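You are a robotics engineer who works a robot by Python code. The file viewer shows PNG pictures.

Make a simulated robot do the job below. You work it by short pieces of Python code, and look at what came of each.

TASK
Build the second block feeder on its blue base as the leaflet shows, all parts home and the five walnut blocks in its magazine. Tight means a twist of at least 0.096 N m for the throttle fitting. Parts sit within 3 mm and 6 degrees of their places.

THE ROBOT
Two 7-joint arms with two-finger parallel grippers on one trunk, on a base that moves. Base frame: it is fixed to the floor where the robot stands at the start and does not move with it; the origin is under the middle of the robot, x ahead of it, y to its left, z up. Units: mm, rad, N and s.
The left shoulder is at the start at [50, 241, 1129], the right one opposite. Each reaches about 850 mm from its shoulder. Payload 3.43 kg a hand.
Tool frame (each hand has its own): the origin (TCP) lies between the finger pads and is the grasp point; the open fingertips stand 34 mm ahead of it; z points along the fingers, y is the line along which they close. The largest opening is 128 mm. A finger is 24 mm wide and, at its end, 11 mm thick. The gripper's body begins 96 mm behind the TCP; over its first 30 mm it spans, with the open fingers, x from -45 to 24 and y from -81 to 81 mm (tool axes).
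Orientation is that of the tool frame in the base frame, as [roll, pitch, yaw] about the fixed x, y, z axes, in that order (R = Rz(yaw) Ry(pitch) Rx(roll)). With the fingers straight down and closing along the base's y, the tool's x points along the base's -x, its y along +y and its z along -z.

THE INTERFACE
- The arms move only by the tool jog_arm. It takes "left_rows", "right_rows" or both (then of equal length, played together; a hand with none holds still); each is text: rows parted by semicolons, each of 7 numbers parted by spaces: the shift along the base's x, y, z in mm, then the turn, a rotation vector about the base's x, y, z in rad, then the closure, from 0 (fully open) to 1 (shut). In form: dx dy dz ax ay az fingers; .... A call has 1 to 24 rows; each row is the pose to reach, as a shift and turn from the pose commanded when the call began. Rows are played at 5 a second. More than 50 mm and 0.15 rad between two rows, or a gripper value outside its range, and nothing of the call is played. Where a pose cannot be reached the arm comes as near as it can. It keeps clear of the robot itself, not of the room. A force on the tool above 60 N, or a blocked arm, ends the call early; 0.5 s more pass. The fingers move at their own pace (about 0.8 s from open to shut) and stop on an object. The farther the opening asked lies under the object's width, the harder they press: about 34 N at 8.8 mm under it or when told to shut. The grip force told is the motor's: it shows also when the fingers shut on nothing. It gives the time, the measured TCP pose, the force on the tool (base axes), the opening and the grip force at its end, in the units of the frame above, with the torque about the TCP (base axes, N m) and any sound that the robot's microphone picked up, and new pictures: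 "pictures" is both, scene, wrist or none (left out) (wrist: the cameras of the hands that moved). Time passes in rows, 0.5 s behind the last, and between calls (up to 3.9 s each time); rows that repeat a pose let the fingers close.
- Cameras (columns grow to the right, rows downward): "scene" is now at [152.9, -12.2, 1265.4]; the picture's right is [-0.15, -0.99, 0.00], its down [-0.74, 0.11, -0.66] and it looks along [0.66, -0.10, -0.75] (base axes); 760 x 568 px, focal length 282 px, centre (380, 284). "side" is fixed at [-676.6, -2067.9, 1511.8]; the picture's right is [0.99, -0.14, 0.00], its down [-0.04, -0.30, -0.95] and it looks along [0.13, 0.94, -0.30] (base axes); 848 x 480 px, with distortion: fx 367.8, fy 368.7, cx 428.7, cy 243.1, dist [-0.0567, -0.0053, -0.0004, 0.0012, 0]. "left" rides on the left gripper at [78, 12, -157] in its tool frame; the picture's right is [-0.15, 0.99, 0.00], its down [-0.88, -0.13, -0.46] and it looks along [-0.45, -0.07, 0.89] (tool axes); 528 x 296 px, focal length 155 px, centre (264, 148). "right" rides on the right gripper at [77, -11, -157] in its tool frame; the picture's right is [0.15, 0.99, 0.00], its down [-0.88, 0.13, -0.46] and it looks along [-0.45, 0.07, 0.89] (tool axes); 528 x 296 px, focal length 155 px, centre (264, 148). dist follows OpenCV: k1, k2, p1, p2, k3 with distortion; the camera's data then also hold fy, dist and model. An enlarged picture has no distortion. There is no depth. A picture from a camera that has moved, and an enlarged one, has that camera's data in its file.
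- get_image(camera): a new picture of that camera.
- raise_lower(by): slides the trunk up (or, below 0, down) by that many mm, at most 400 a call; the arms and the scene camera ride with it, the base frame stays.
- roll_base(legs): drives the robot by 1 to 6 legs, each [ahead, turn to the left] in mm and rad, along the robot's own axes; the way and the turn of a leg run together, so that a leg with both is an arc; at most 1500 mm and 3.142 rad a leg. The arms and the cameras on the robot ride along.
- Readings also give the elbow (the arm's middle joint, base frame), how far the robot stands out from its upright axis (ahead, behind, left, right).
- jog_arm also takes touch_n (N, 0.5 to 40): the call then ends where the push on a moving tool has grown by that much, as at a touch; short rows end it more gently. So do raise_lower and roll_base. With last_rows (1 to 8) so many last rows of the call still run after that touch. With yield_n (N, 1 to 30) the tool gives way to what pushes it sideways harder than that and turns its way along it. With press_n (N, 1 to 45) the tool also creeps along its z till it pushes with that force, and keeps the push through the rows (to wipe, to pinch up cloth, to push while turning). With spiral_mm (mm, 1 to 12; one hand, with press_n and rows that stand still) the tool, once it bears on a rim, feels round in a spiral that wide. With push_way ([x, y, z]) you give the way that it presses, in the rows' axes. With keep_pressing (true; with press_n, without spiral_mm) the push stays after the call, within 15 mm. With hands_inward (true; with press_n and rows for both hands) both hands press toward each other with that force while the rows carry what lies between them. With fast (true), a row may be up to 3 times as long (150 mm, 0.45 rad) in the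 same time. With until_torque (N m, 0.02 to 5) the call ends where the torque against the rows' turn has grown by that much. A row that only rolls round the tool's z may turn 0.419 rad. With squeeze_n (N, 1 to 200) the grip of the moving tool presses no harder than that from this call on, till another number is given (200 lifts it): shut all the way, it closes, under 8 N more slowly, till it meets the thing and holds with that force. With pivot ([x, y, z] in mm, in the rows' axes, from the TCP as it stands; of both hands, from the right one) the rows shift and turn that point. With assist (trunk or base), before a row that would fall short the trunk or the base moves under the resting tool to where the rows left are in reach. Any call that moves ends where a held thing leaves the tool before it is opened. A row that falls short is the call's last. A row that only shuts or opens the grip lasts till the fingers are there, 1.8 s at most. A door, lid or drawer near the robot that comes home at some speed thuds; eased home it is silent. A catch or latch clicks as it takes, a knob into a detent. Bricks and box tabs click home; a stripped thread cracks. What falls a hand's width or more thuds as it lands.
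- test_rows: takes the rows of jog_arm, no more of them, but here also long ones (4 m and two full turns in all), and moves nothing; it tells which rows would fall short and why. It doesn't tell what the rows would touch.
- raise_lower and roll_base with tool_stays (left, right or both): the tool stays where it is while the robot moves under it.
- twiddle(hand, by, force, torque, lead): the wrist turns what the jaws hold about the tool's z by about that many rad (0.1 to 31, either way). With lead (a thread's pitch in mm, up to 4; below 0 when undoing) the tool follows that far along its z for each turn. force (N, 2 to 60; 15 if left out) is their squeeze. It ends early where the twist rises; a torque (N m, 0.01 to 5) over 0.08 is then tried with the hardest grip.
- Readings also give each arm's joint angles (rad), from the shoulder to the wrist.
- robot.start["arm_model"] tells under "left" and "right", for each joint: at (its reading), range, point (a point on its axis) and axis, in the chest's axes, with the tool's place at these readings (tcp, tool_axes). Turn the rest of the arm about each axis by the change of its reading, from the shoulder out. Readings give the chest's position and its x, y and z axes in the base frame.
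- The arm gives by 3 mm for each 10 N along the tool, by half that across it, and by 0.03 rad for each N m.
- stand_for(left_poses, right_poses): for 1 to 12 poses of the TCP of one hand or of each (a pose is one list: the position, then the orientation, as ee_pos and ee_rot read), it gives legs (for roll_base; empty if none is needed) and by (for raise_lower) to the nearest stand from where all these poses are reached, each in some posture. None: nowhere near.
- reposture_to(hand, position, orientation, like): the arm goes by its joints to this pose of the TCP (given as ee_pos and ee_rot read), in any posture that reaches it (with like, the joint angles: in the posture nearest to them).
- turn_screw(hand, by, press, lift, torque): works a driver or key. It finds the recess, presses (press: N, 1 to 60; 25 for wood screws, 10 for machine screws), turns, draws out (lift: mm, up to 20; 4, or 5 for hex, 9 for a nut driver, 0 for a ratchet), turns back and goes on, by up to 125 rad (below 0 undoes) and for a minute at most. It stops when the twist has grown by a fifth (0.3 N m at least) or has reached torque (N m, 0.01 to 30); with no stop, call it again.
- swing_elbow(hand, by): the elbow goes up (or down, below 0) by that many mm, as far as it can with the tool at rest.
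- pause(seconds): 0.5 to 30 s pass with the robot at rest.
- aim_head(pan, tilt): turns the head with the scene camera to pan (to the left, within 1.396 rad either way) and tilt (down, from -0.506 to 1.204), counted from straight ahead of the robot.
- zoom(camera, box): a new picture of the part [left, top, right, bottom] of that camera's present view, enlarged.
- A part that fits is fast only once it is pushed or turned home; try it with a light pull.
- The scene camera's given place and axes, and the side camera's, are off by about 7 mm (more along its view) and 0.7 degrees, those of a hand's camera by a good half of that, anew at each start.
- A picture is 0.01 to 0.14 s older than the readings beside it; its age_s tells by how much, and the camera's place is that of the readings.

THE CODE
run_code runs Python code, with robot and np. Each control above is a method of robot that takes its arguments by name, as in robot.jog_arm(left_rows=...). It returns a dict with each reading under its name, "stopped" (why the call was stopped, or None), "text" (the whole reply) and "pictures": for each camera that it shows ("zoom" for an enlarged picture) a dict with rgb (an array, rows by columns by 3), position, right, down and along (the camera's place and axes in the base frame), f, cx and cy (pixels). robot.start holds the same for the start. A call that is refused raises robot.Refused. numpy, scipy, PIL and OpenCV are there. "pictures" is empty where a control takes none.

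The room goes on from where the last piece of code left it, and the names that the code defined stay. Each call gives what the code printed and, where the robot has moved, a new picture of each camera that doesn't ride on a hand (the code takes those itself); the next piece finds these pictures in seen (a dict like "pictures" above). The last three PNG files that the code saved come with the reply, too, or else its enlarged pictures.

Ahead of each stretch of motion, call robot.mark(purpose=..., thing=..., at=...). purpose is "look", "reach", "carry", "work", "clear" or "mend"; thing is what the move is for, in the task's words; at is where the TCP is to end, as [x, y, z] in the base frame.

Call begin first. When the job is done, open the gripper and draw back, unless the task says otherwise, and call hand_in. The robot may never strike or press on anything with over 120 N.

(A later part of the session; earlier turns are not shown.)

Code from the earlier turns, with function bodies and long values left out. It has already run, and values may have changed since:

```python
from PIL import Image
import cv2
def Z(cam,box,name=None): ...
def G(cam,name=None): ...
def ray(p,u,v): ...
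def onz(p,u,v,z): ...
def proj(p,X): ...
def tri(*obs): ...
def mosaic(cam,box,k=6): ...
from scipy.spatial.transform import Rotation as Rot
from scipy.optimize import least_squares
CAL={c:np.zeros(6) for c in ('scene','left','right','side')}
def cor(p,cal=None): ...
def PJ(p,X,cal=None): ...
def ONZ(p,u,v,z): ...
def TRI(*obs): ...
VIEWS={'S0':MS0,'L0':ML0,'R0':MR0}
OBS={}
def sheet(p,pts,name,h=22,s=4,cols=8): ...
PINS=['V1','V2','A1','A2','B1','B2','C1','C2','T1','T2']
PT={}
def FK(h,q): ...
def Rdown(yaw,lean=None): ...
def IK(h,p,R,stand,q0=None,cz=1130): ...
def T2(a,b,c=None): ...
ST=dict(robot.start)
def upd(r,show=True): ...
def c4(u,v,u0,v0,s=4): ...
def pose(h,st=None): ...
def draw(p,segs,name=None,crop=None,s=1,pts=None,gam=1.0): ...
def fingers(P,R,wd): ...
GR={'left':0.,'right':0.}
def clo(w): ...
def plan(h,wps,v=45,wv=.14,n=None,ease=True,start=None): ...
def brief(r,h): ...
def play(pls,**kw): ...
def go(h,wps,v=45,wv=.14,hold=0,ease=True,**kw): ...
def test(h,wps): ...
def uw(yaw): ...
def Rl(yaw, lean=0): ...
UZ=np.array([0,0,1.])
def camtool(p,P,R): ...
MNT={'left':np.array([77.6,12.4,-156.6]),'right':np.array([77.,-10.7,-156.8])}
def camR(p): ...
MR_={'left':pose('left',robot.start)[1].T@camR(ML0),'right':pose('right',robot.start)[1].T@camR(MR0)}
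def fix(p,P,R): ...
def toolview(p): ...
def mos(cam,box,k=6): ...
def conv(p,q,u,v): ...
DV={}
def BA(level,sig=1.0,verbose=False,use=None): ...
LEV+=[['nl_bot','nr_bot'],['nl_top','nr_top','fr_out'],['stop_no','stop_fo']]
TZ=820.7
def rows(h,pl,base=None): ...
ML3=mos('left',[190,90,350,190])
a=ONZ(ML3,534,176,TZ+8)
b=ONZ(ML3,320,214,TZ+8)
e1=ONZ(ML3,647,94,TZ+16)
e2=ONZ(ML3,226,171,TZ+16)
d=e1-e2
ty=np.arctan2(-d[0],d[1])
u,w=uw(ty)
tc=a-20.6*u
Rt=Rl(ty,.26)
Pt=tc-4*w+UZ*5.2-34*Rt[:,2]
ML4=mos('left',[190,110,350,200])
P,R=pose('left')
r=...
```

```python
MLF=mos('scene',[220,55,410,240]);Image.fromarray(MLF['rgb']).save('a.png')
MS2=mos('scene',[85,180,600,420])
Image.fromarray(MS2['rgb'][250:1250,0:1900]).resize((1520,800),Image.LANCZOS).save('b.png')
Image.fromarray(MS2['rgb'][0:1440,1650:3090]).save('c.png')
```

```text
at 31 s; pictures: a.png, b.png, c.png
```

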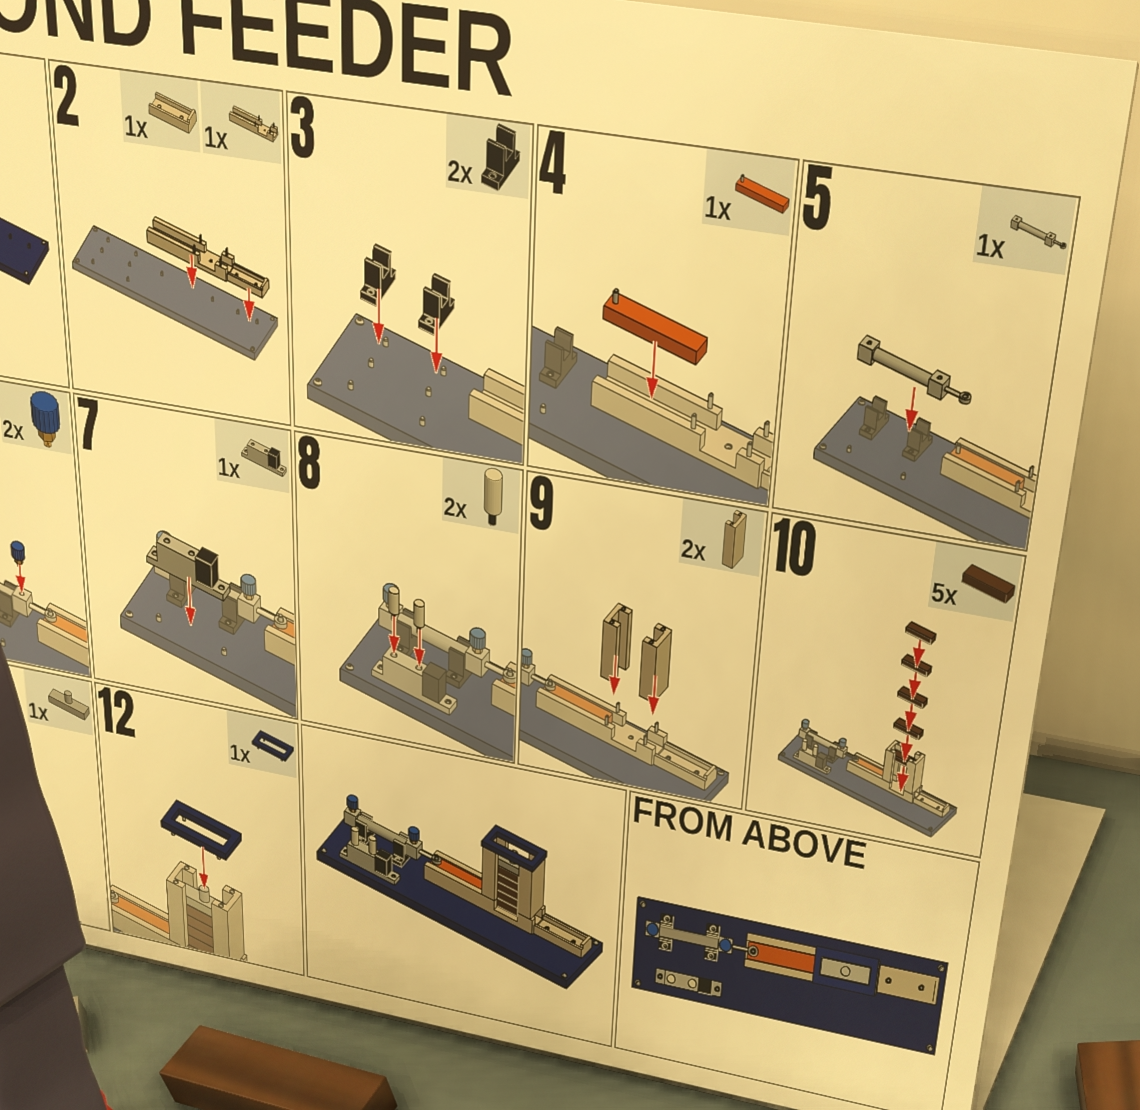

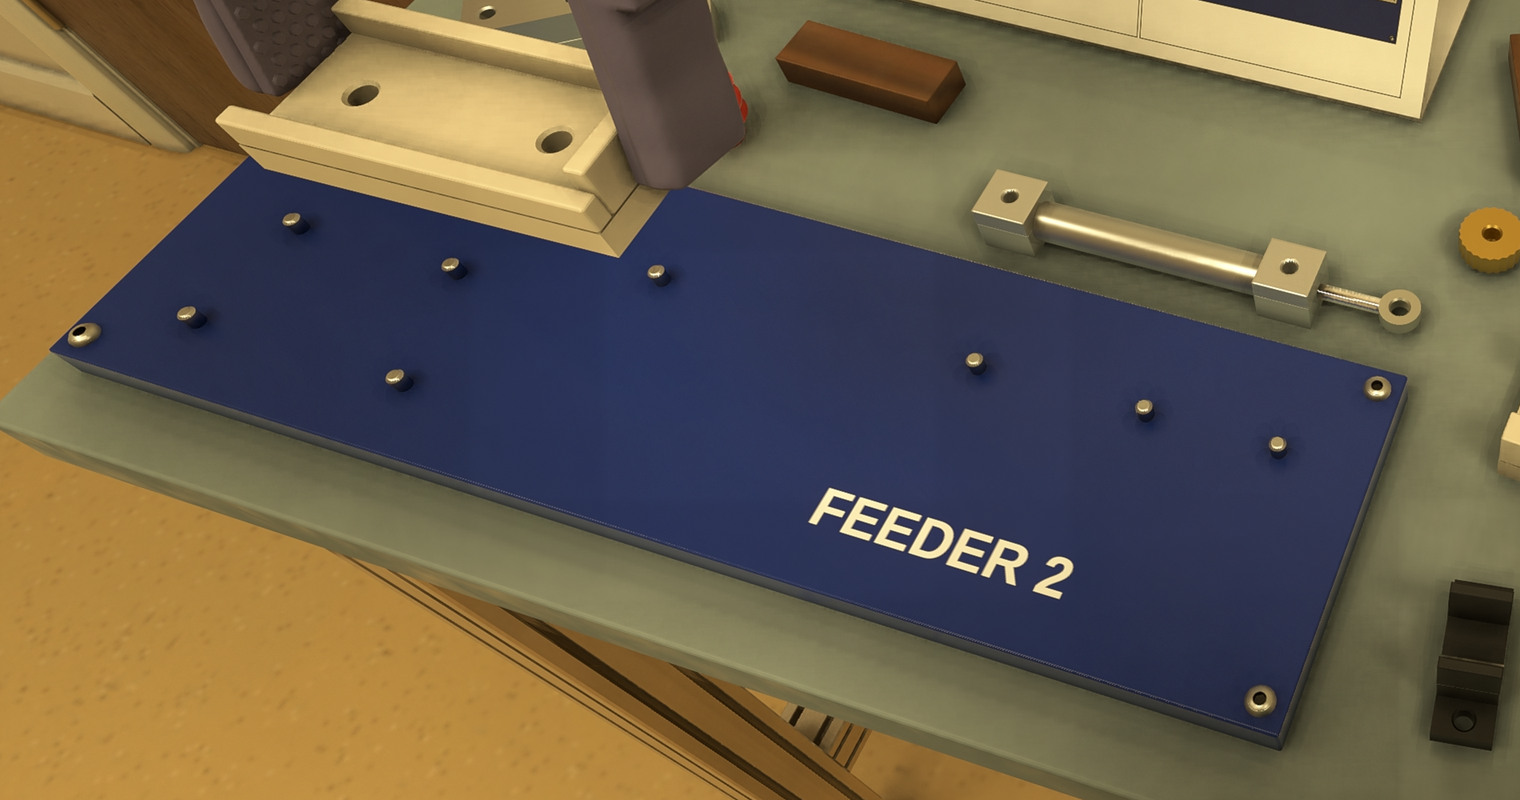

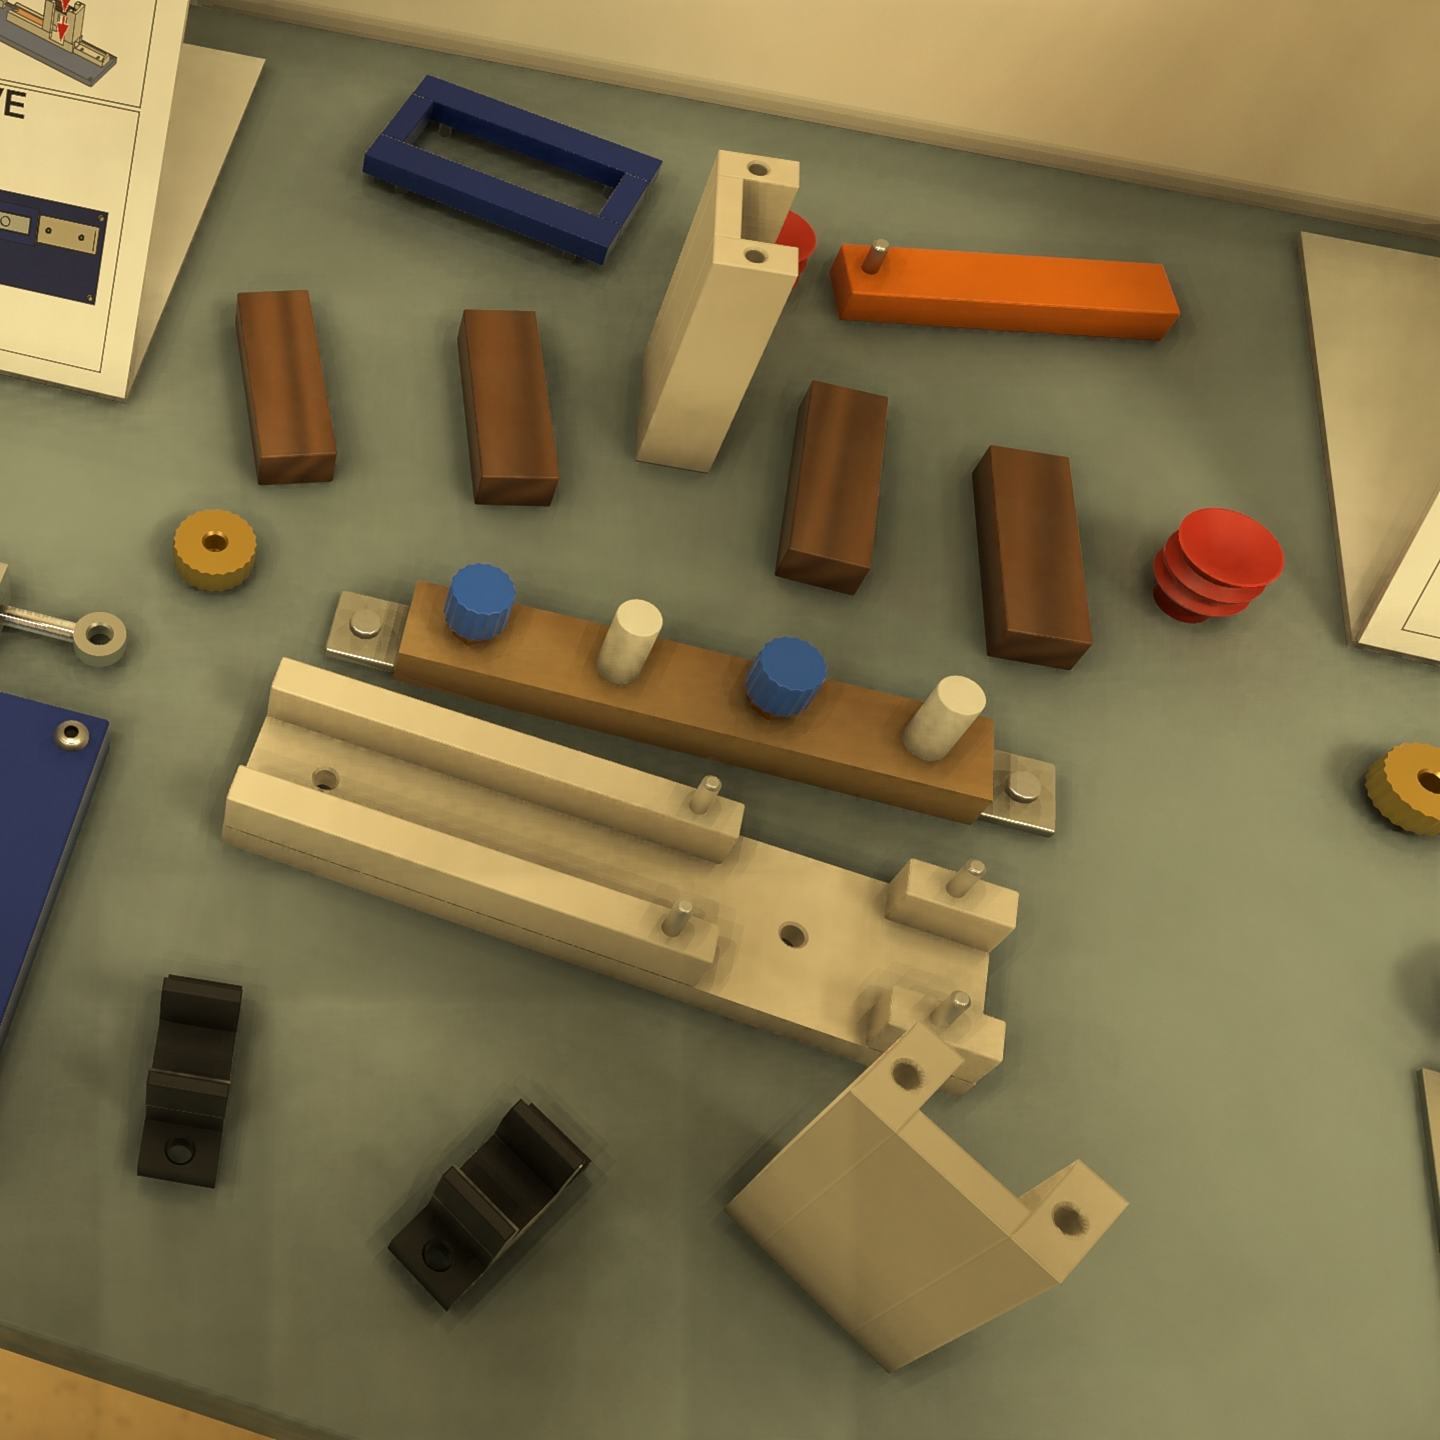

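```python
l=G('left');rr=G('right')
Image.fromarray(np.vstack([l['rgb'],rr['rgb']])).resize((1056,1184),Image.LANCZOS).save('a.png')
```

```text
at 31 s; pictures: a.png
```

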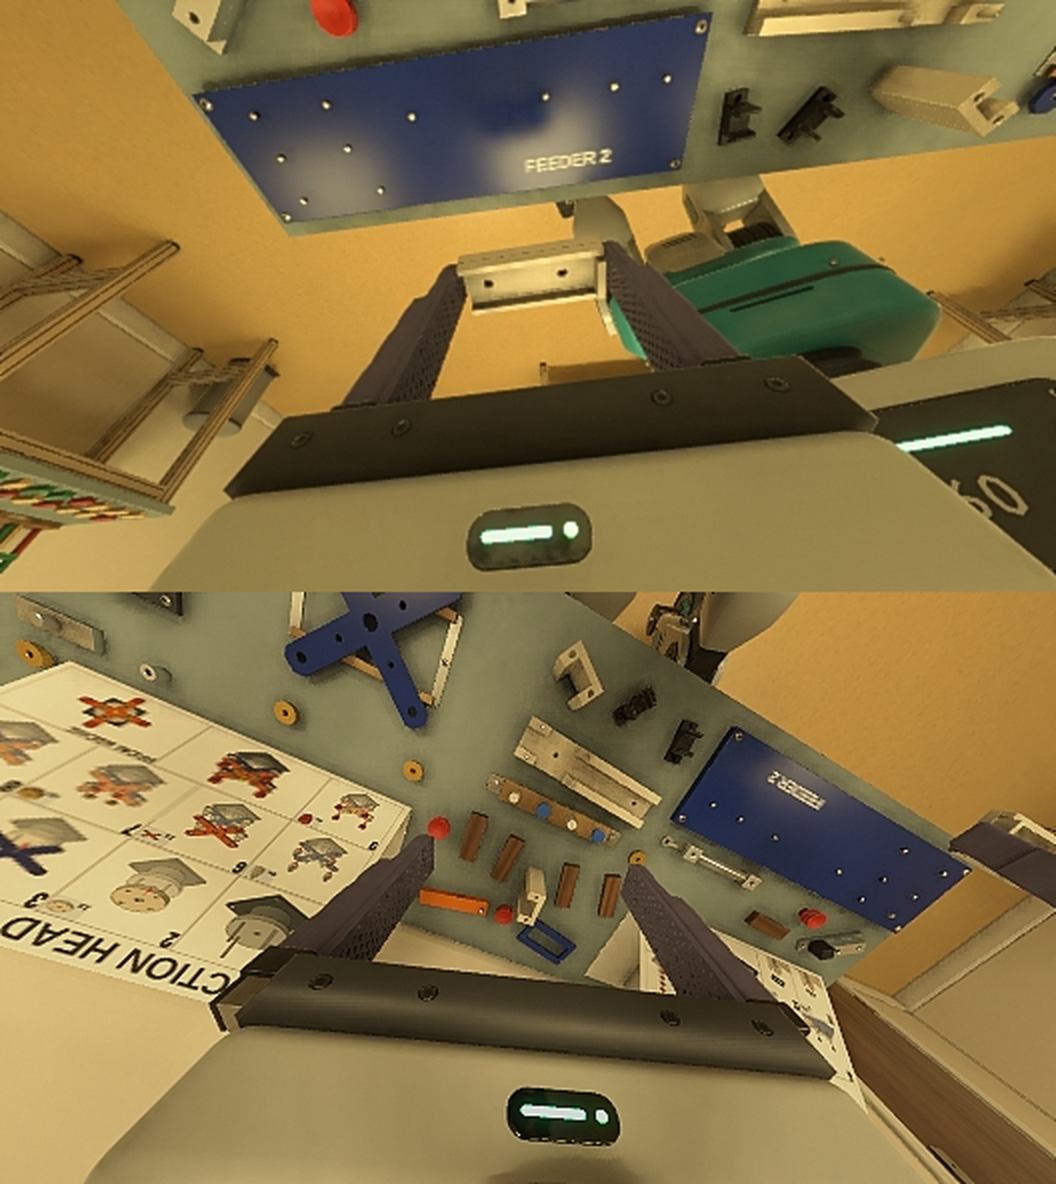

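```python
ML5=mos('left',[90,0,515,170]);MR1=mos('right',[195,15,495,195])
def pred(p,names,m=25):
    H,W=p['rgb'].shape[:2];o={}
    for n in names:
        u,v=PJ(p,PT[n])
        if m<u<W-m and m<v<H-m:o[n]=(round(float(u),1),round(float(v),1))
    return o
NM=PINS+['SFL','SBL','SBR','SFR','col1a','col1b','ch1','ch2','cy1','cy2','eye','nut','k1','k2','w1','w2','vp1','vp2','vh1','br1','br2']
PR={'S2':pred(MS2,NM),'L5':pred(ML5,NM),'R1':pred(MR1,NM)}
VIEWS.update(S2=MS2,L5=ML5,R1=MR1)
for v,n in zip(PR,'abc'): sheet(VIEWS[v],PR[v],n+'.png')
```

```text
at 31 s; pictures: a.png, b.png, c.png
```

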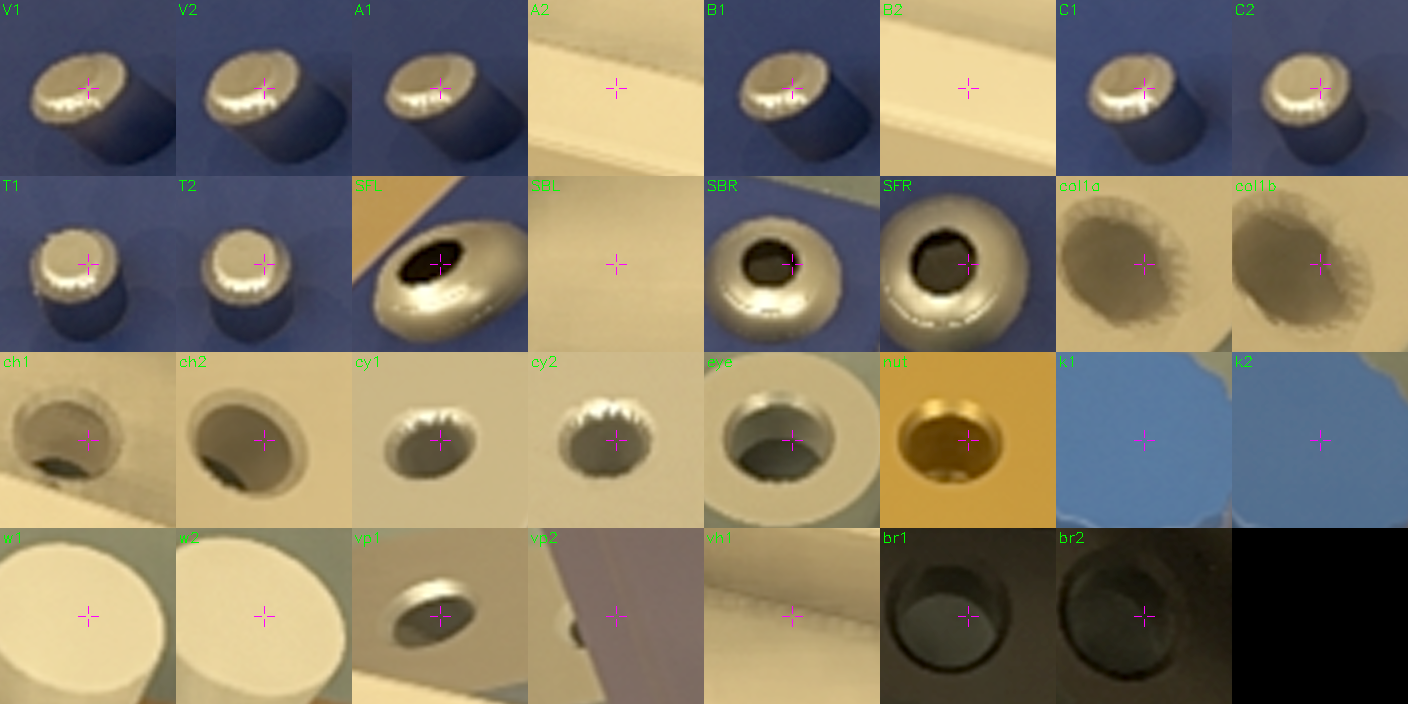

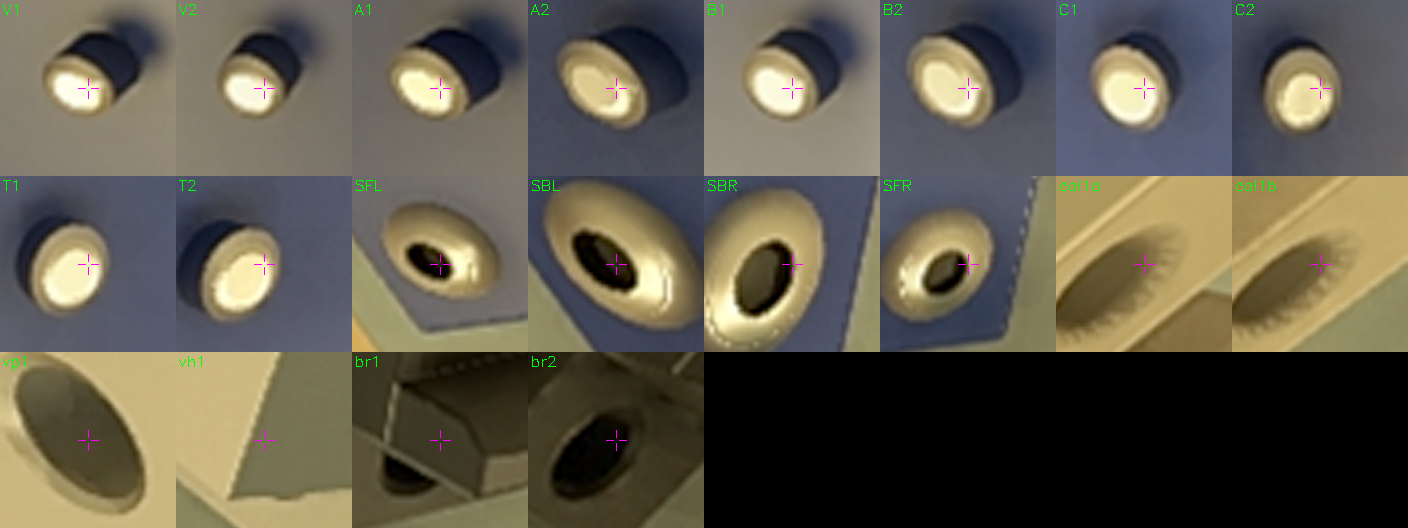

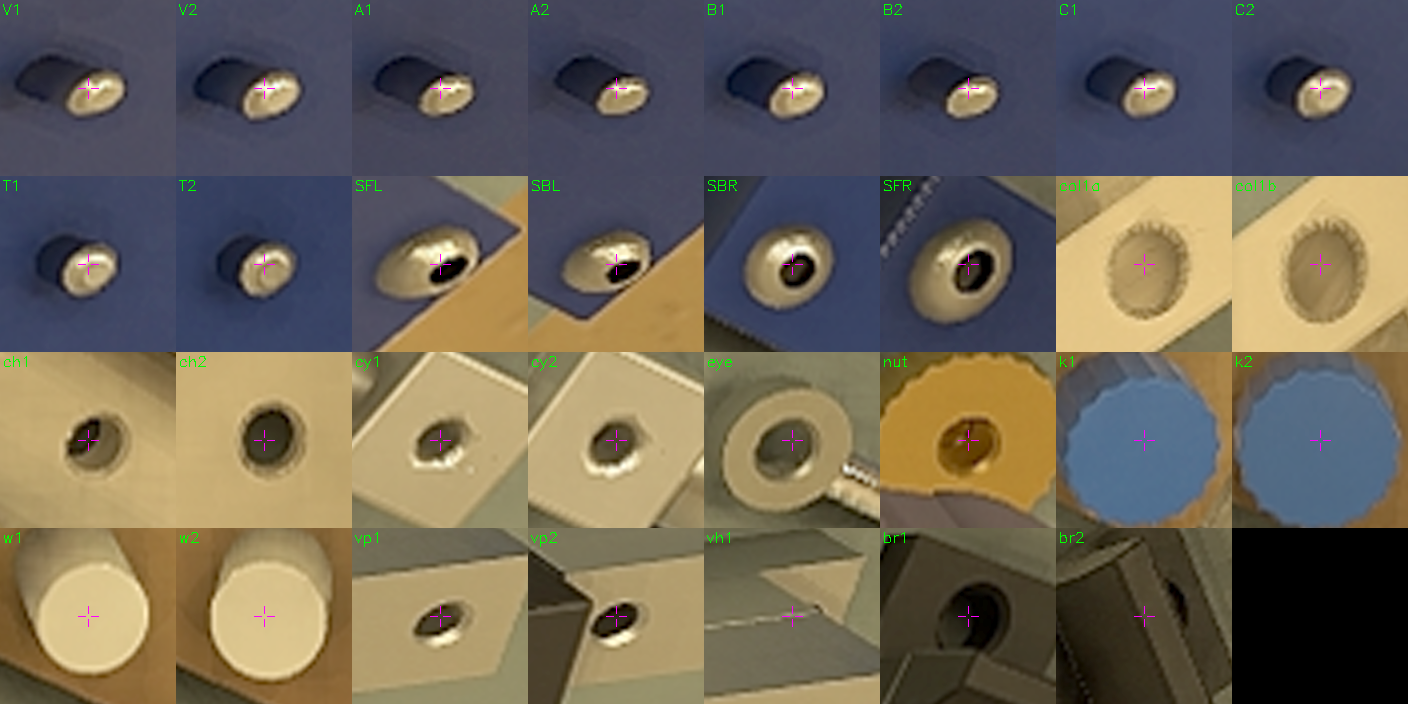

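```python
def unsheet(pr,got,h=22,s=4,cols=8):
    o={};ks=list(pr)
    for n,(x,y) in got.items():
        i=ks.index(n);o[n]=(pr[n][0]+(x-(i%cols*2+1)*h*s)/s,pr[n][1]+(y-(i//cols*2+1)*h*s)/s)
    return o
OBS['S2']=unsheet(PR['S2'],dict(V1=(79,87),V2=(253,86),A1=(430,85),B1=(784,86),C1=(1131,87),C2=(1305,88),T1=(74,264),T2=(246,265),SFL=(431,262),SBR=(770,263),SFR=(944,263),col1a=(1120,262),col1b=(1296,263),ch1=(68,438),ch2=(248,443),cy1=(430,443),cy2=(606,438),eye=(779,438),nut=(951,440),w1=(77,617),w2=(251,615),vp1=(431,614),br1=(949,613),br2=(1122,613)))
OBS['L5']=unsheet(PR['L5'],dict(V1=(79,87),V2=(252,88),A1=(429,87),A2=(603,84),B1=(781,86),B2=(951,86),C1=(1129,88),C2=(1301,90),T1=(70,271),T2=(240,274),SFL=(429,262),SBL=(604,262),SBR=(763,279),SFR=(945,273)))
OBS['R1']=unsheet(PR['R1'],dict(V1=(96,94),V2=(271,97),A1=(446,95),A2=(622,95),B1=(797,96),B2=(972,97),C1=(1149,95),C2=(1324,93),T1=(90,270),T2=(268,270),SFL=(449,270),SBL=(623,270),SBR=(797,270),SFR=(974,270),col1a=(1148,270),col1b=(1324,270),ch1=(98,443),ch2=(272,441),cy1=(443,444),cy2=(617,447),eye=(788,450),nut=(969,447),k1=(1144,451),k2=(1319,451),w1=(93,618),w2=(268,620),vp1=(444,624),vp2=(619,624)))
BA(LEV,verbose=NM+['th1','nl_bot','fk'])
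Image.fromarray(MR1['rgb'][200:1080,0:1000]).save('a.png')
Image.fromarray(MR1['rgb'][250:1080,800:1800]).save('b.png')
Image.fromarray(cv2.resize(ML5['rgb'][650:1000,780:1380],None,fx=2,fy=2,interpolation=cv2.INTER_CUBIC)).save('c.png')
```

```text
S0 rms 0.39 dv [ 0.32 -0.13 -0.54] [-0.23  0.48 -0.18] {}
L0 rms 0.47 dv [ 0.27 -0.13 -0.05] [-0.54 -0.26 -0.48] {}
R0 rms 0.39 dv [0.23 0.02 0.15] [-0.32  0.42  1.21] {}
S1 rms 0.4 dv [-0.04 -0.21  0.1 ] [0.53 0.09 0.02] {}
L1 rms 0.47 dv [ 0.03  0.05 -0.13] [-0.05  0.85 -0.15] {}
R0b rms 0.2 dv [ 0.11 -0.01  0.07] [0.24 0.58 0.01] {}
L2 rms 0.33 dv [-0.12 -0.33  0.18] [ 0.46 -0.25  0.17] {}
S2 rms 0.25 dv [ 0.76  0.   -0.06] [ 0.12 -0.2  -0.12] {}
L5 rms 0.24 dv [ 0.32  0.13 -0.5 ] [ 0.26  0.95 -0.5 ] {}
R1 rms 0.23 dv [ 0.08 -0.12  0.13] [ 0.21 -0.28 -0.31] {}
fingers [11.42  0.71 33.84] [[-0.3, 1.0], [0.4, 1.1], [-0.1, -0.2], [-0.6, -2.0], [0.4, 0.1], [0.4, -1.8], [-0.5, -0.7], [-1.6, 2.8], [-3.2, -0.0], [-2.0, -1.0], [0.9, -1.6], [-0.6, 6.1], [-1.6, 0.2], [-0.1, 4.5], [0.8, -0.4], [0.2, -3.0]]
scene [ 4.35  5.46 -2.85] [ 8.2  -3.27 -4.84] sd [0.77 0.7  0.72] [1.45 1.2  1.12]
left [-4.35 -0.34  2.03] [-1.93  5.2   9.05] sd [0.28 0.38 0.8 ] [1.4  1.17 1.02]
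right [-3.25 -3.   -2.78] [2.81 0.24 2.89] sd [0.28 0.44 0.84] [1.48 0.98 1.08]
A1 [574.31 499.34 841.45] [0.67 0.88 0.88]
A2 [614.46 498.65 841.38] [0.69 0.89 0.88]
B1 [573.   426.19 841.41] [0.61 0.76 0.87]
B2 [612.99 425.48 841.39] [0.63 0.77 0.88]
C1 [591.89 349.61 841.41] [0.57 0.66 0.87]
C2 [589.64 216.89 841.39] [0.5  0.51 0.87]
SBL [629.24 538.03 838.42] [0.73 0.98 0.89]
SBR [621.12  74.91 838.43] [0.48 0.44 0.87]
SFL [510.98 540.11 838.44] [0.69 0.95 0.88]
SFR [502.94  76.87 838.47] [0.44 0.42 0.87]
T1 [588.35 150.71 841.41] [0.48 0.46 0.87]
T2 [587.57 100.61 841.42] [0.47 0.44 0.87]
V1 [527.4  504.69 841.49] [0.66 0.88 0.88]
V2 [525.8  412.33 841.46] [0.59 0.74 0.87]
br1 [517.71  14.88 826.62] [0.53 0.41 1.04]
br2 [510.41 -52.4  826.6 ] [0.52 0.4  1.03]
ch1 [631.56   1.92 828.61] [0.51 0.45 0.94]
ch2 [ 619.69 -130.18  828.6 ] [0.53 0.44 0.93]
col1a [ 550.13 -131.97  908.82] [0.46 0.39 0.86]
col1b [ 528.4  -163.87  908.86] [0.46 0.4  0.86]
cy1 [662.05 237.91 841.39] [0.62 0.63 0.97]
cy2 [660.08 121.61 841.36] [0.58 0.51 0.97]
eye [658.96  77.77 833.67] [0.63 0.49 1.07]
fk [ 724.12 -712.57  848.33] [0.74 0.52 0.99]
k1 [690.03 -29.48 856.38] [0.63 0.49 1.02]
k2 [ 688.85 -117.46  856.35] [0.64 0.49 1.02]
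nl_bot [ 866.63 -765.14  820.89] [0.81 0.57 1.07]
nut [702.11  52.76 834.28] [0.6  0.49 0.93]
th1 [ 893.56 -781.63  828.57] [0.81 0.57 0.95]
vh1 [673.82 502.81 827.89] [1.82 2.   1.9 ]
vp1 [684.22 487.63 851.82] [0.8  1.01 1.  ]
vp2 [703.24 459.38 851.82] [0.83 0.98 1.  ]
w1 [689.84 -73.46 859.75] [0.59 0.45 1.  ]
w2 [ 688.27 -161.55  859.73] [0.61 0.48 1.  ]
at 31 s; pictures: a.png, b.png, c.png
```

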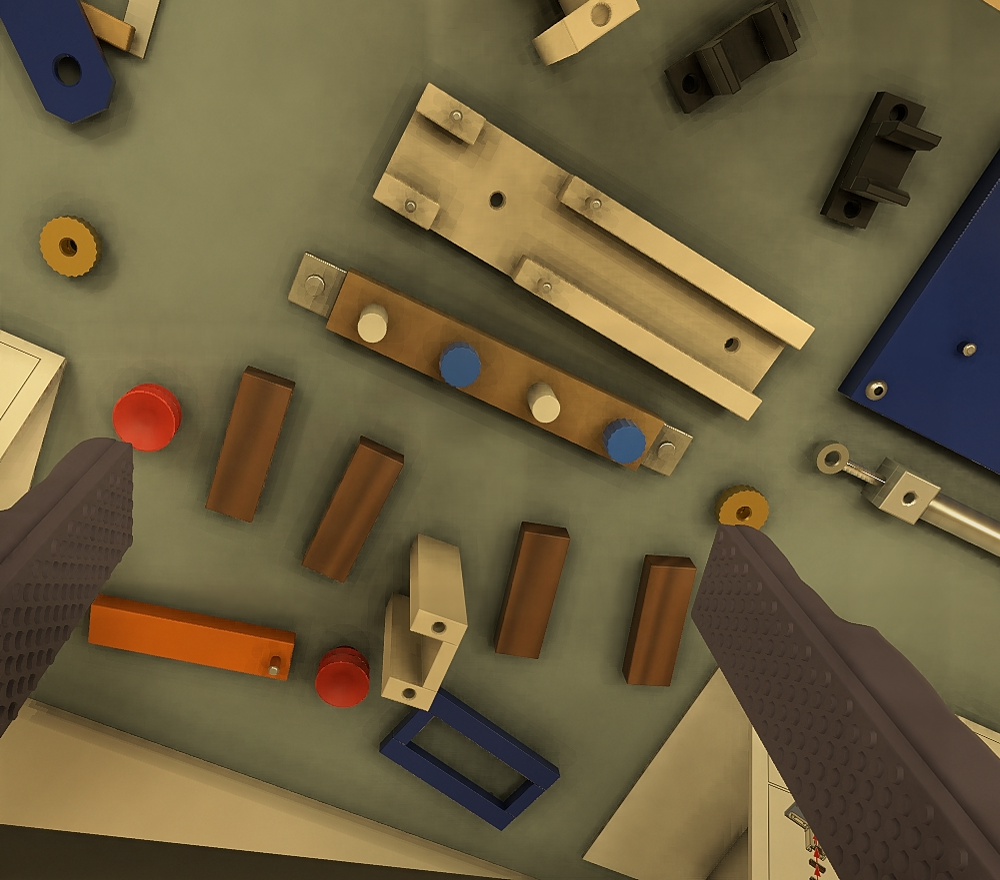

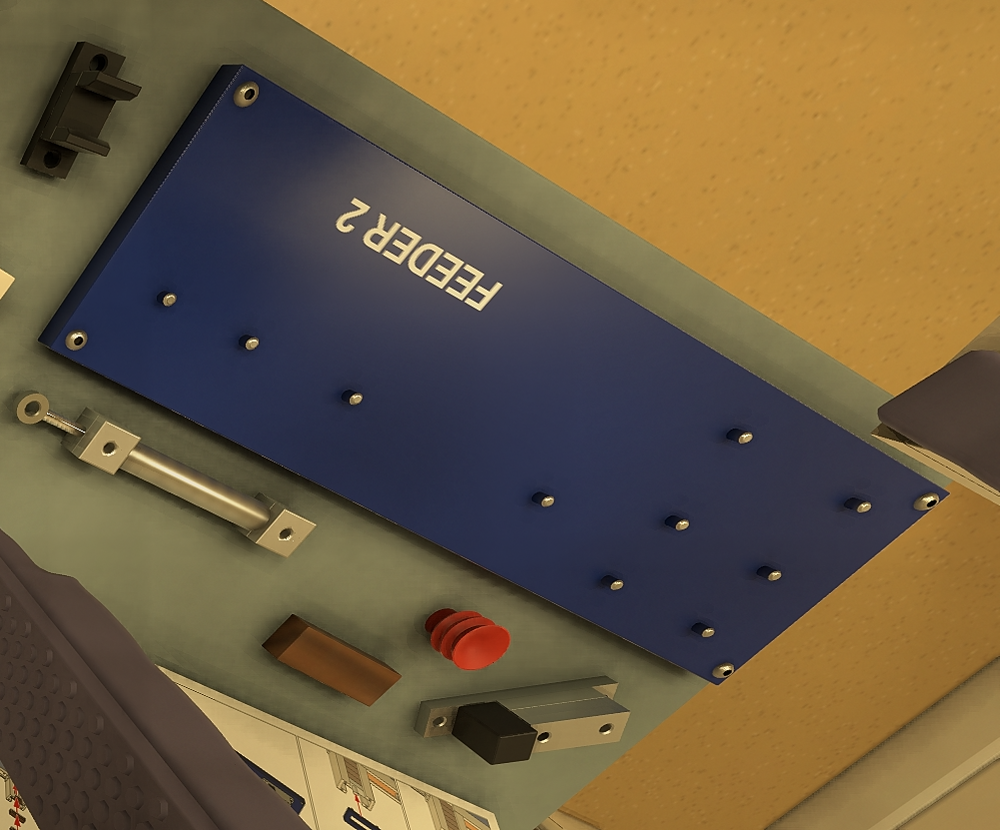

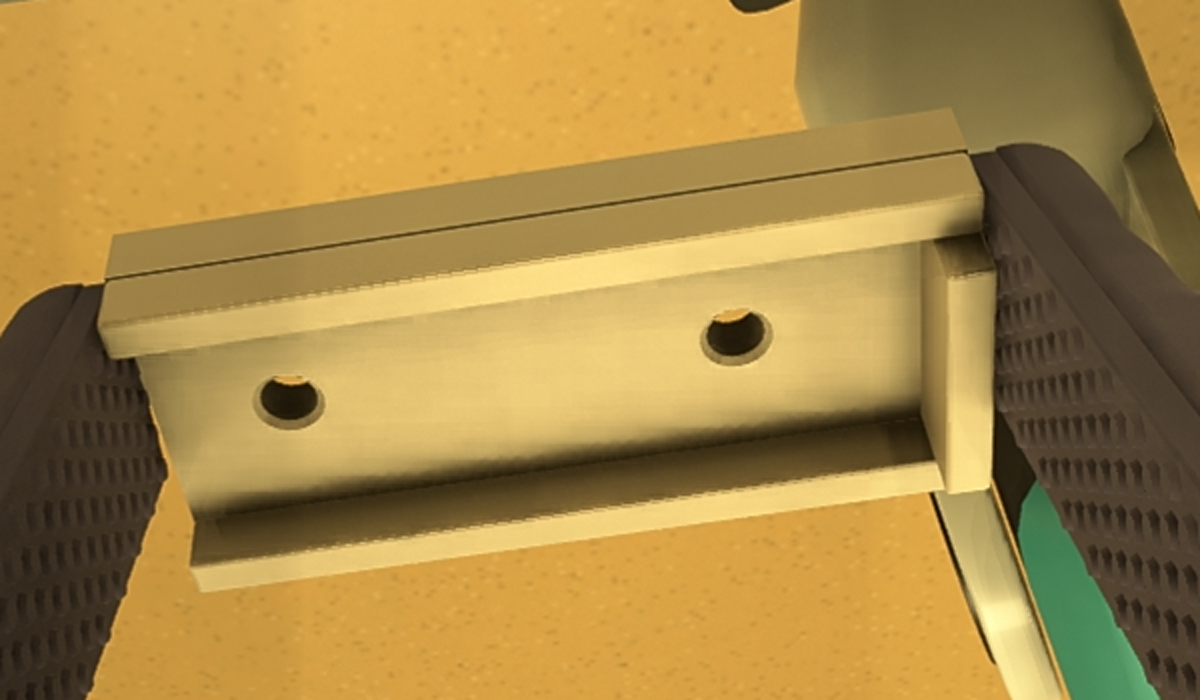

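```python
def baked(p,dv):
    """view whose per-view correction dv is folded in (CAL stays to be applied)"""
    q=dict(p);R=camR(p);c=CAL[p['cam']]
    pos=p['position']+R@(c[:3]+dv[:3]);R2=R@Rot.from_rotvec(c[3:]+dv[3:]).as_matrix()
    Rn=R2@Rot.from_rotvec(c[3:]).as_matrix().T;q['position']=pos-Rn@c[:3];q['right'],q['down'],q['along']=Rn.T
    if p['cam'] in MNT:
        h=p['cam'];Rt=Rn@MR_[h].T;q['tool']=(q['position']-Rt@MNT[h],Rt)
    return q
def pnp(p,obs,sig=1.0,pts=None):
    pts=pts or PT;ns=list(obs);X=np.array([pts[n] for n in ns]);U=np.array([obs[n] for n in ns]);c=p['cam']
    sc=np.array([1,1,1,.0015,.0015,.0015])
    f=lambda d:np.concatenate([(np.atleast_2d(PJ(p,X,{c:CAL[c]+d*sc}))-U).ravel()/sig,d])
    s=least_squares(f,np.zeros(6),loss='soft_l1',f_scale=2)
    print('pnp',c,'dv',(s.x*sc)[:3],(s.x*sc)[3:]*1000,'res',dict(zip(ns,(s.fun[:-6].reshape(-1,2)*sig).round(1).tolist())))
    return baked(p,s.x*sc)
def blob(p,X,rad,bright=True,ch=0,uv=None):
    """centre of the bright (dark) spot nearest to the predicted place of X; rad in mm"""
    u,v=PJ(p,X) if uv is None else uv;q=cor(p);k=p['f']/((np.array(X)-q['position'])@q['along']);h=int(rad*k*2.2+8)
    H,W=p['rgb'].shape[:2];u0,v0=int(u)-h,int(v)-h
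    if u0<0 or v0<0 or u0+2*h>W or v0+2*h>H: return None
    t=cv2.GaussianBlur(p['rgb'][v0:v0+2*h,u0:u0+2*h,ch].astype(np.float32),(0,0),.7);t=t if bright else -t
    bg=np.median(t);hi=np.percentile(t,97);m=(t>bg+.4*(hi-bg)).astype(np.uint8)
    n,lab,stt,cen=cv2.connectedComponentsWithStats(m);best=None
    for i in range(1,n):
        if stt[i,4]<.25*np.pi*(rad*k)**2 or stt[i,4]>3*np.pi*(rad*k)**2: continue
        d=np.hypot(*(cen[i]-[u-u0,v-v0]))
        if best is None or d<best[0]:best=(d,i)
    if best is None or best[0]>2.5*k: return None
    hull=cv2.convexHull(np.argwhere(lab==best[1])[:,::-1].astype(np.int32));M=cv2.moments(hull)
    return (u0+M['m10']/M['m00'],v0+M['m01']/M['m00'])
def findpins(p,names=PINS):
    o={n:blob(p,PT[n],2.5) for n in names};return {n:x for n,x in o.items() if x}
for v in ('S2','L5','R1'):
    o=findpins(VIEWS[v]);print(v,{n:(np.array(o[n])-OBS[v][n]).round(1).tolist() for n in o if n in OBS[v]})
S2b=baked(MS2,DV['S2']);L5b=baked(ML5,DV['L5']);P,R=L5b['tool'];print(P,pose('left')[0])
s2=lambda u,v:((u+.5)/.8-.5,(v+.5)/.8-.5+250)
H1,e1=TRI((S2b,*s2(555,142)),(L5b,*c4(736,337,780,650,2)));H2,e2=TRI((S2b,*s2(361,95)),(L5b,*c4(289,402,780,650,2)))
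print(H1,H2,e1,e2,np.linalg.norm(H1-H2),R.T@(H1-P),R.T@(H2-P))
for sp,lp in (((216,121),(202,591)),((597,213),(None)),((564,166),(989,489))):
    if lp: X,e=TRI((S2b,*s2(*sp)),(L5b,*c4(*lp,780,650,2)));print(X,e)
T4=toolview(ML4);P4,R4=ML4['tool']
for uv in ((546,159),(324,191)):
    X=ONZ(ML4,*uv,TZ+8);print(R4.T@(X-P4),PJ(toolview(ML5),R4.T@(X-P4)))
print(c4(736,337,780,650,2),c4(289,402,780,650,2))
```

```text
S2 {'V1': [-0.3, 0.1], 'V2': [-0.5, 0.0], 'A1': [0.0, -0.0], 'B1': [-0.2, -0.4], 'C1': [-0.1, -0.0], 'C2': [-0.1, -0.0], 'T1': [-0.1, 0.0], 'T2': [-0.1, 0.4]}
L5 {'V1': [-0.5, 0.8], 'V2': [-0.4, 0.7], 'A1': [-0.7, -0.2], 'A2': [0.0, 0.0], 'B1': [-0.6, 0.8], 'B2': [-0.1, -1.4], 'C1': [0.2, -0.3], 'C2': [0.4, 0.2], 'T1': [-0.2, -0.5], 'T2': [0.3, -0.2]}
R1 {'V1': [-0.0, 0.1], 'V2': [0.1, -0.4], 'A1': [0.2, 0.1], 'A2': [-0.0, 0.3], 'B1': [-0.1, -0.0], 'B2': [-0.1, 0.4], 'C1': [0.0, 0.1], 'C2': [-0.2, 0.1], 'T1': [-0.1, 0.1], 'T2': [-0.5, 0.1]}
[ 536.77  248.7  1061.97] [ 536.4  249.1 1062. ]
[ 522.42  228.49 1029.92] [ 522.14  278.77 1030.23] [0.1, 0.1] [0.1, 0.1] 50.286289149682766 [-5.75 20.19 34.66] [ -5.68 -30.1   34.46]
[ 502.44  293.13 1038.24] [0.2, 0.2]
[ 508.34  204.72 1045.77] [1.2, 1.2]
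[-5.06 19.2  32.02] [1144.54  820.36]
[ -5.01 -30.02  31.88] [923.09 852.42]
(1147.75, 818.25) (924.25, 850.75)
at 31 s; pictures: none, as the robot has not moved
```

```python
R1b=baked(MR1,DV['R1'])
print('base corner',TRI((S2b,*s2(1281,735)),(R1b,1042,315)),TRI((S2b,*s2(1407,377)),(R1b,849,596)))
# frame of the base
d=PT['C1']-PT['T2'];BY=np.arctan2(-d[0],d[1]);BU,BW=uw(BY);print(BY)
def place(hA,hB,upT,A,B):
    """tool pose that takes in-hand points hA,hB (tool frame; upT: the part's up) to A,B"""
    def fr(a,b,up):
        y=(b-a)/np.linalg.norm(b-a);z=up-(up@y)*y;z/=np.linalg.norm(z);return np.array([np.cross(y,z),y,z]).T
    R=fr(A,B,UZ)@fr(hA,hB,np.array(upT,float)).T
    return (A+B)/2-R@(hA+hB)/2,R
def atz(p,z): return np.array([p[0],p[1],z],float)
hT1=np.array([-5.6,20.1,34.3]);hT2=np.array([-5.55,-30.05,34.3]);upT=np.array([-np.sin(.26),0,-np.cos(.26)])
Pp,Rp=place(hT1,hT2,upT,atz(PT['T2'],855),atz(PT['T1'],855));print(Pp,Rot.from_matrix(Rp).as_euler('xyz'))
robot.mark(purpose='carry',thing='tray (step 2)',at=(Pp-14*UZ).tolist())
r=go('left',[(Pp+[-3,10,45],Rp),(Pp,Rp)],v=38)
ML6=mos('left',[120,60,400,190]);MS3=mos('scene',[270,270,397,390])
Image.fromarray(ML6['rgb']).save('a.png');Image.fromarray(MS3['rgb']).save('b.png')
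```

```text
base corner (array([494.84,  67.44, 836.22]), [0.4, 0.4]) (array([629.42,  66.05, 834.34]), [0.3, 0.3])
-0.01734423433298504
[602.09 120.47 886.71] [-3.14  0.26 -0.01]
t=33.1 left pos [600.9 119.1 885.7] rot [3.139, 0.262, -0.014] F [-1.0, 1.1, -0.7] T [0.0, -0.03, 0.0] w 89.6 g 18.5 q [1.944, 0.246, -2.08, 1.681, -0.998, 1.297, 0.901] elbow [494.9, 339.1, 1229.0] chest [250.7, -39.2, 1129.6] stopped: None
   >> left joints allow a turn about the tool's z of: [4.014, -2.443]
   err [-1.19 -1.37 -1.01] [-2.73  2.04  1.28] rows 8
at 33 s; pictures: scene, side, a.png, b.png
```

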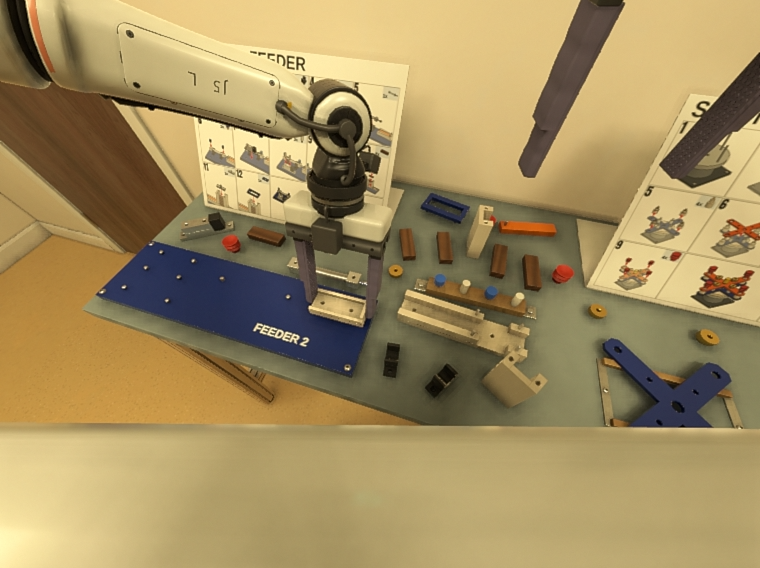

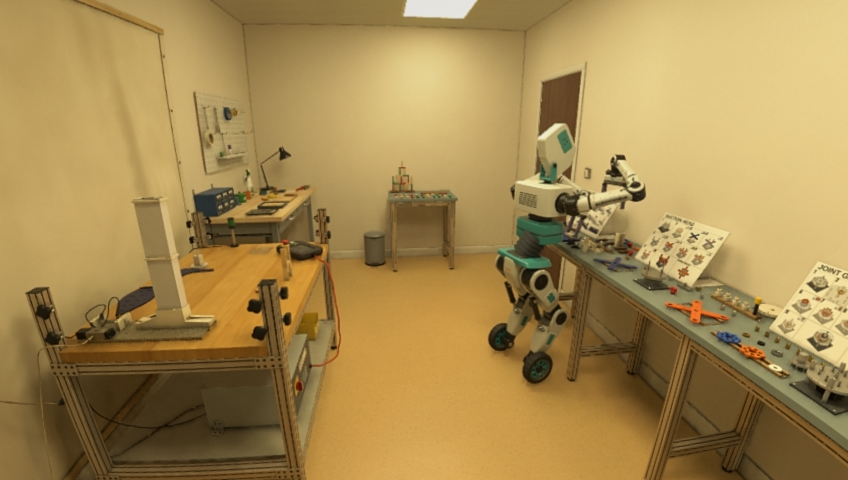

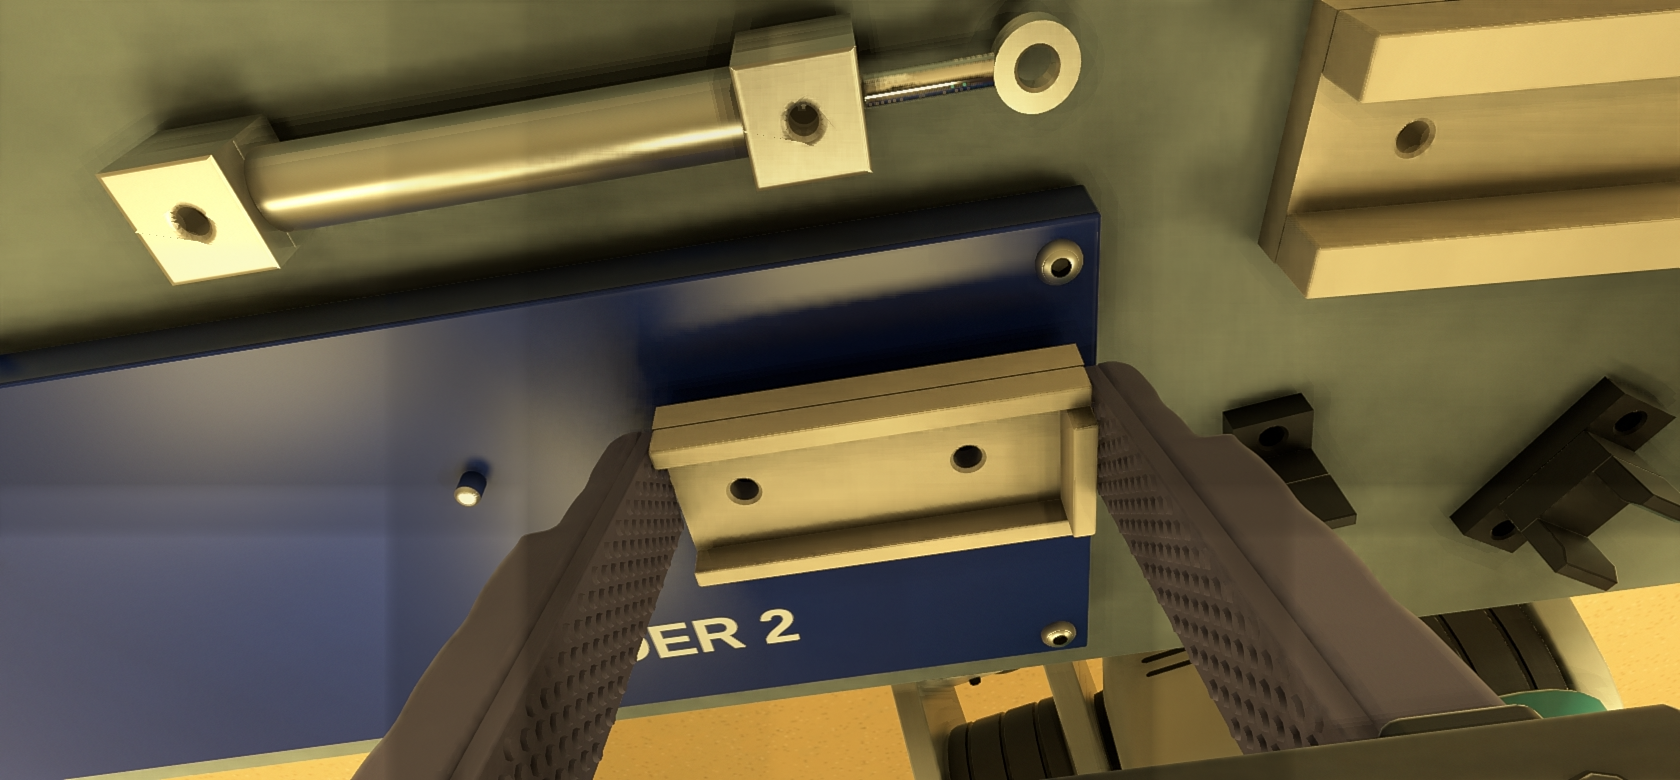

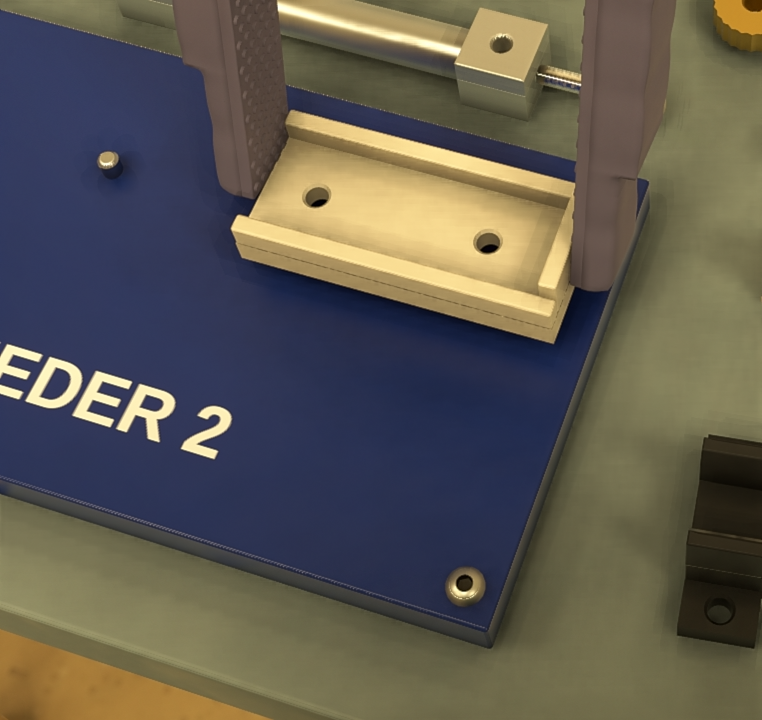

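```python
oL=dict(C2=(467,495),SBR=(1061,267),SFR=(1059,638),cy1=(192,222),cy2=(804,121),eye=(1037,67),ch1=(1415,138))
oS=dict(C2=(108,161),SFR=(464,583),cy2=(501,43),br1=(719,610))
L6=pnp(ML6,oL);S3=pnp(MS3,oS)
H1,e1=TRI((S3,487,242),(L6,968,458));H2,e2=TRI((S3,316,196),(L6,744,491))
print(H1-PT['T2'],H2-PT['T1'],e1,e2);P,R=L6['tool'];print(P,R.T@(H1-P),R.T@(H2-P))
print('base corner',TRI((S3,648,181),(L6,1099,213)),TRI((S3,490,630),(L6,1086,646)))
```

```text
pnp left dv [-0.19 -0.55 -0.84] [-0.29 -0.02 -0.99] res {'C2': [1.5, -0.2], 'SBR': [0.9, 0.2], 'SFR': [2.0, 0.8], 'cy1': [-1.1, -0.7], 'cy2': [-1.3, -0.5], 'eye': [1.0, 2.6], 'ch1': [-2.3, -1.4]}
pnp scene dv [ 0.75 -0.24 -0.51] [ 0.29  0.12 -0.02] res {'C2': [-0.4, -1.1], 'SFR': [0.5, 0.3], 'cy2': [-0.4, 0.6], 'br1': [0.3, -0.0]}
[ 0.28 -1.24 13.06] [ 0.08 -1.22 13.1 ] [0.0, 0.0] [0.1, 0.1]
[602.07 119.36 885.77] [-5.44 20.1  33.87] [ -5.49 -30.03  33.73]
base corner (array([629.76,  66.45, 834.75]), [0.0, 0.0]) (array([494.45,  68.2 , 835.33]), [0.7, 0.7])
at 33 s; pictures: none, as the robot has not moved
```

```python
def rel(h,steps,c=None,**kw):
    """steps: cumulative shifts (and turns) from the commanded pose"""
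    L=[]
    for s in steps:
        s=list(s)+[0]*(6-len(s)) if len(s)<7 else list(s)
        if len(s)==7: GR[h]=s[6]
        elif c is not None: GR[h]=c
        L.append(' '.join(['%.2f'%x for x in s[:3]]+['%.4f'%x for x in s[3:6]]+['%.3f'%GR[h]]))
    r=upd(robot.jog_arm(**{h+'_rows':'; '.join(L)},**kw),False);brief(r,h);return r
r=rel('left',[(-.2,1.2,-2),(-.2,1.2,-5),(-.2,1.2,-8),(-.2,1.2,-11),(-.2,1.2,-13.3)],touch_n=6)
MS4=mos('scene',[270,270,397,365]);Image.fromarray(MS4['rgb']).save('b.png')
```

```text
t=34.4 left pos [601.2 119.1 874.3] rot [3.141, 0.262, -0.011] F [0.7, 0.0, 2.6] T [0.12, 0.08, -0.05] w 89.6 g 19.3 q [1.923, 0.244, -2.093, 1.679, -1.014, 1.279, 0.901] elbow [497.2, 340.2, 1225.3] chest [250.4, -39.4, 1129.7] stopped: None
   >> left joints allow a turn about the tool's z of: [4.014, -2.443] | heard: snap
at 34 s; pictures: scene, side, b.png
```

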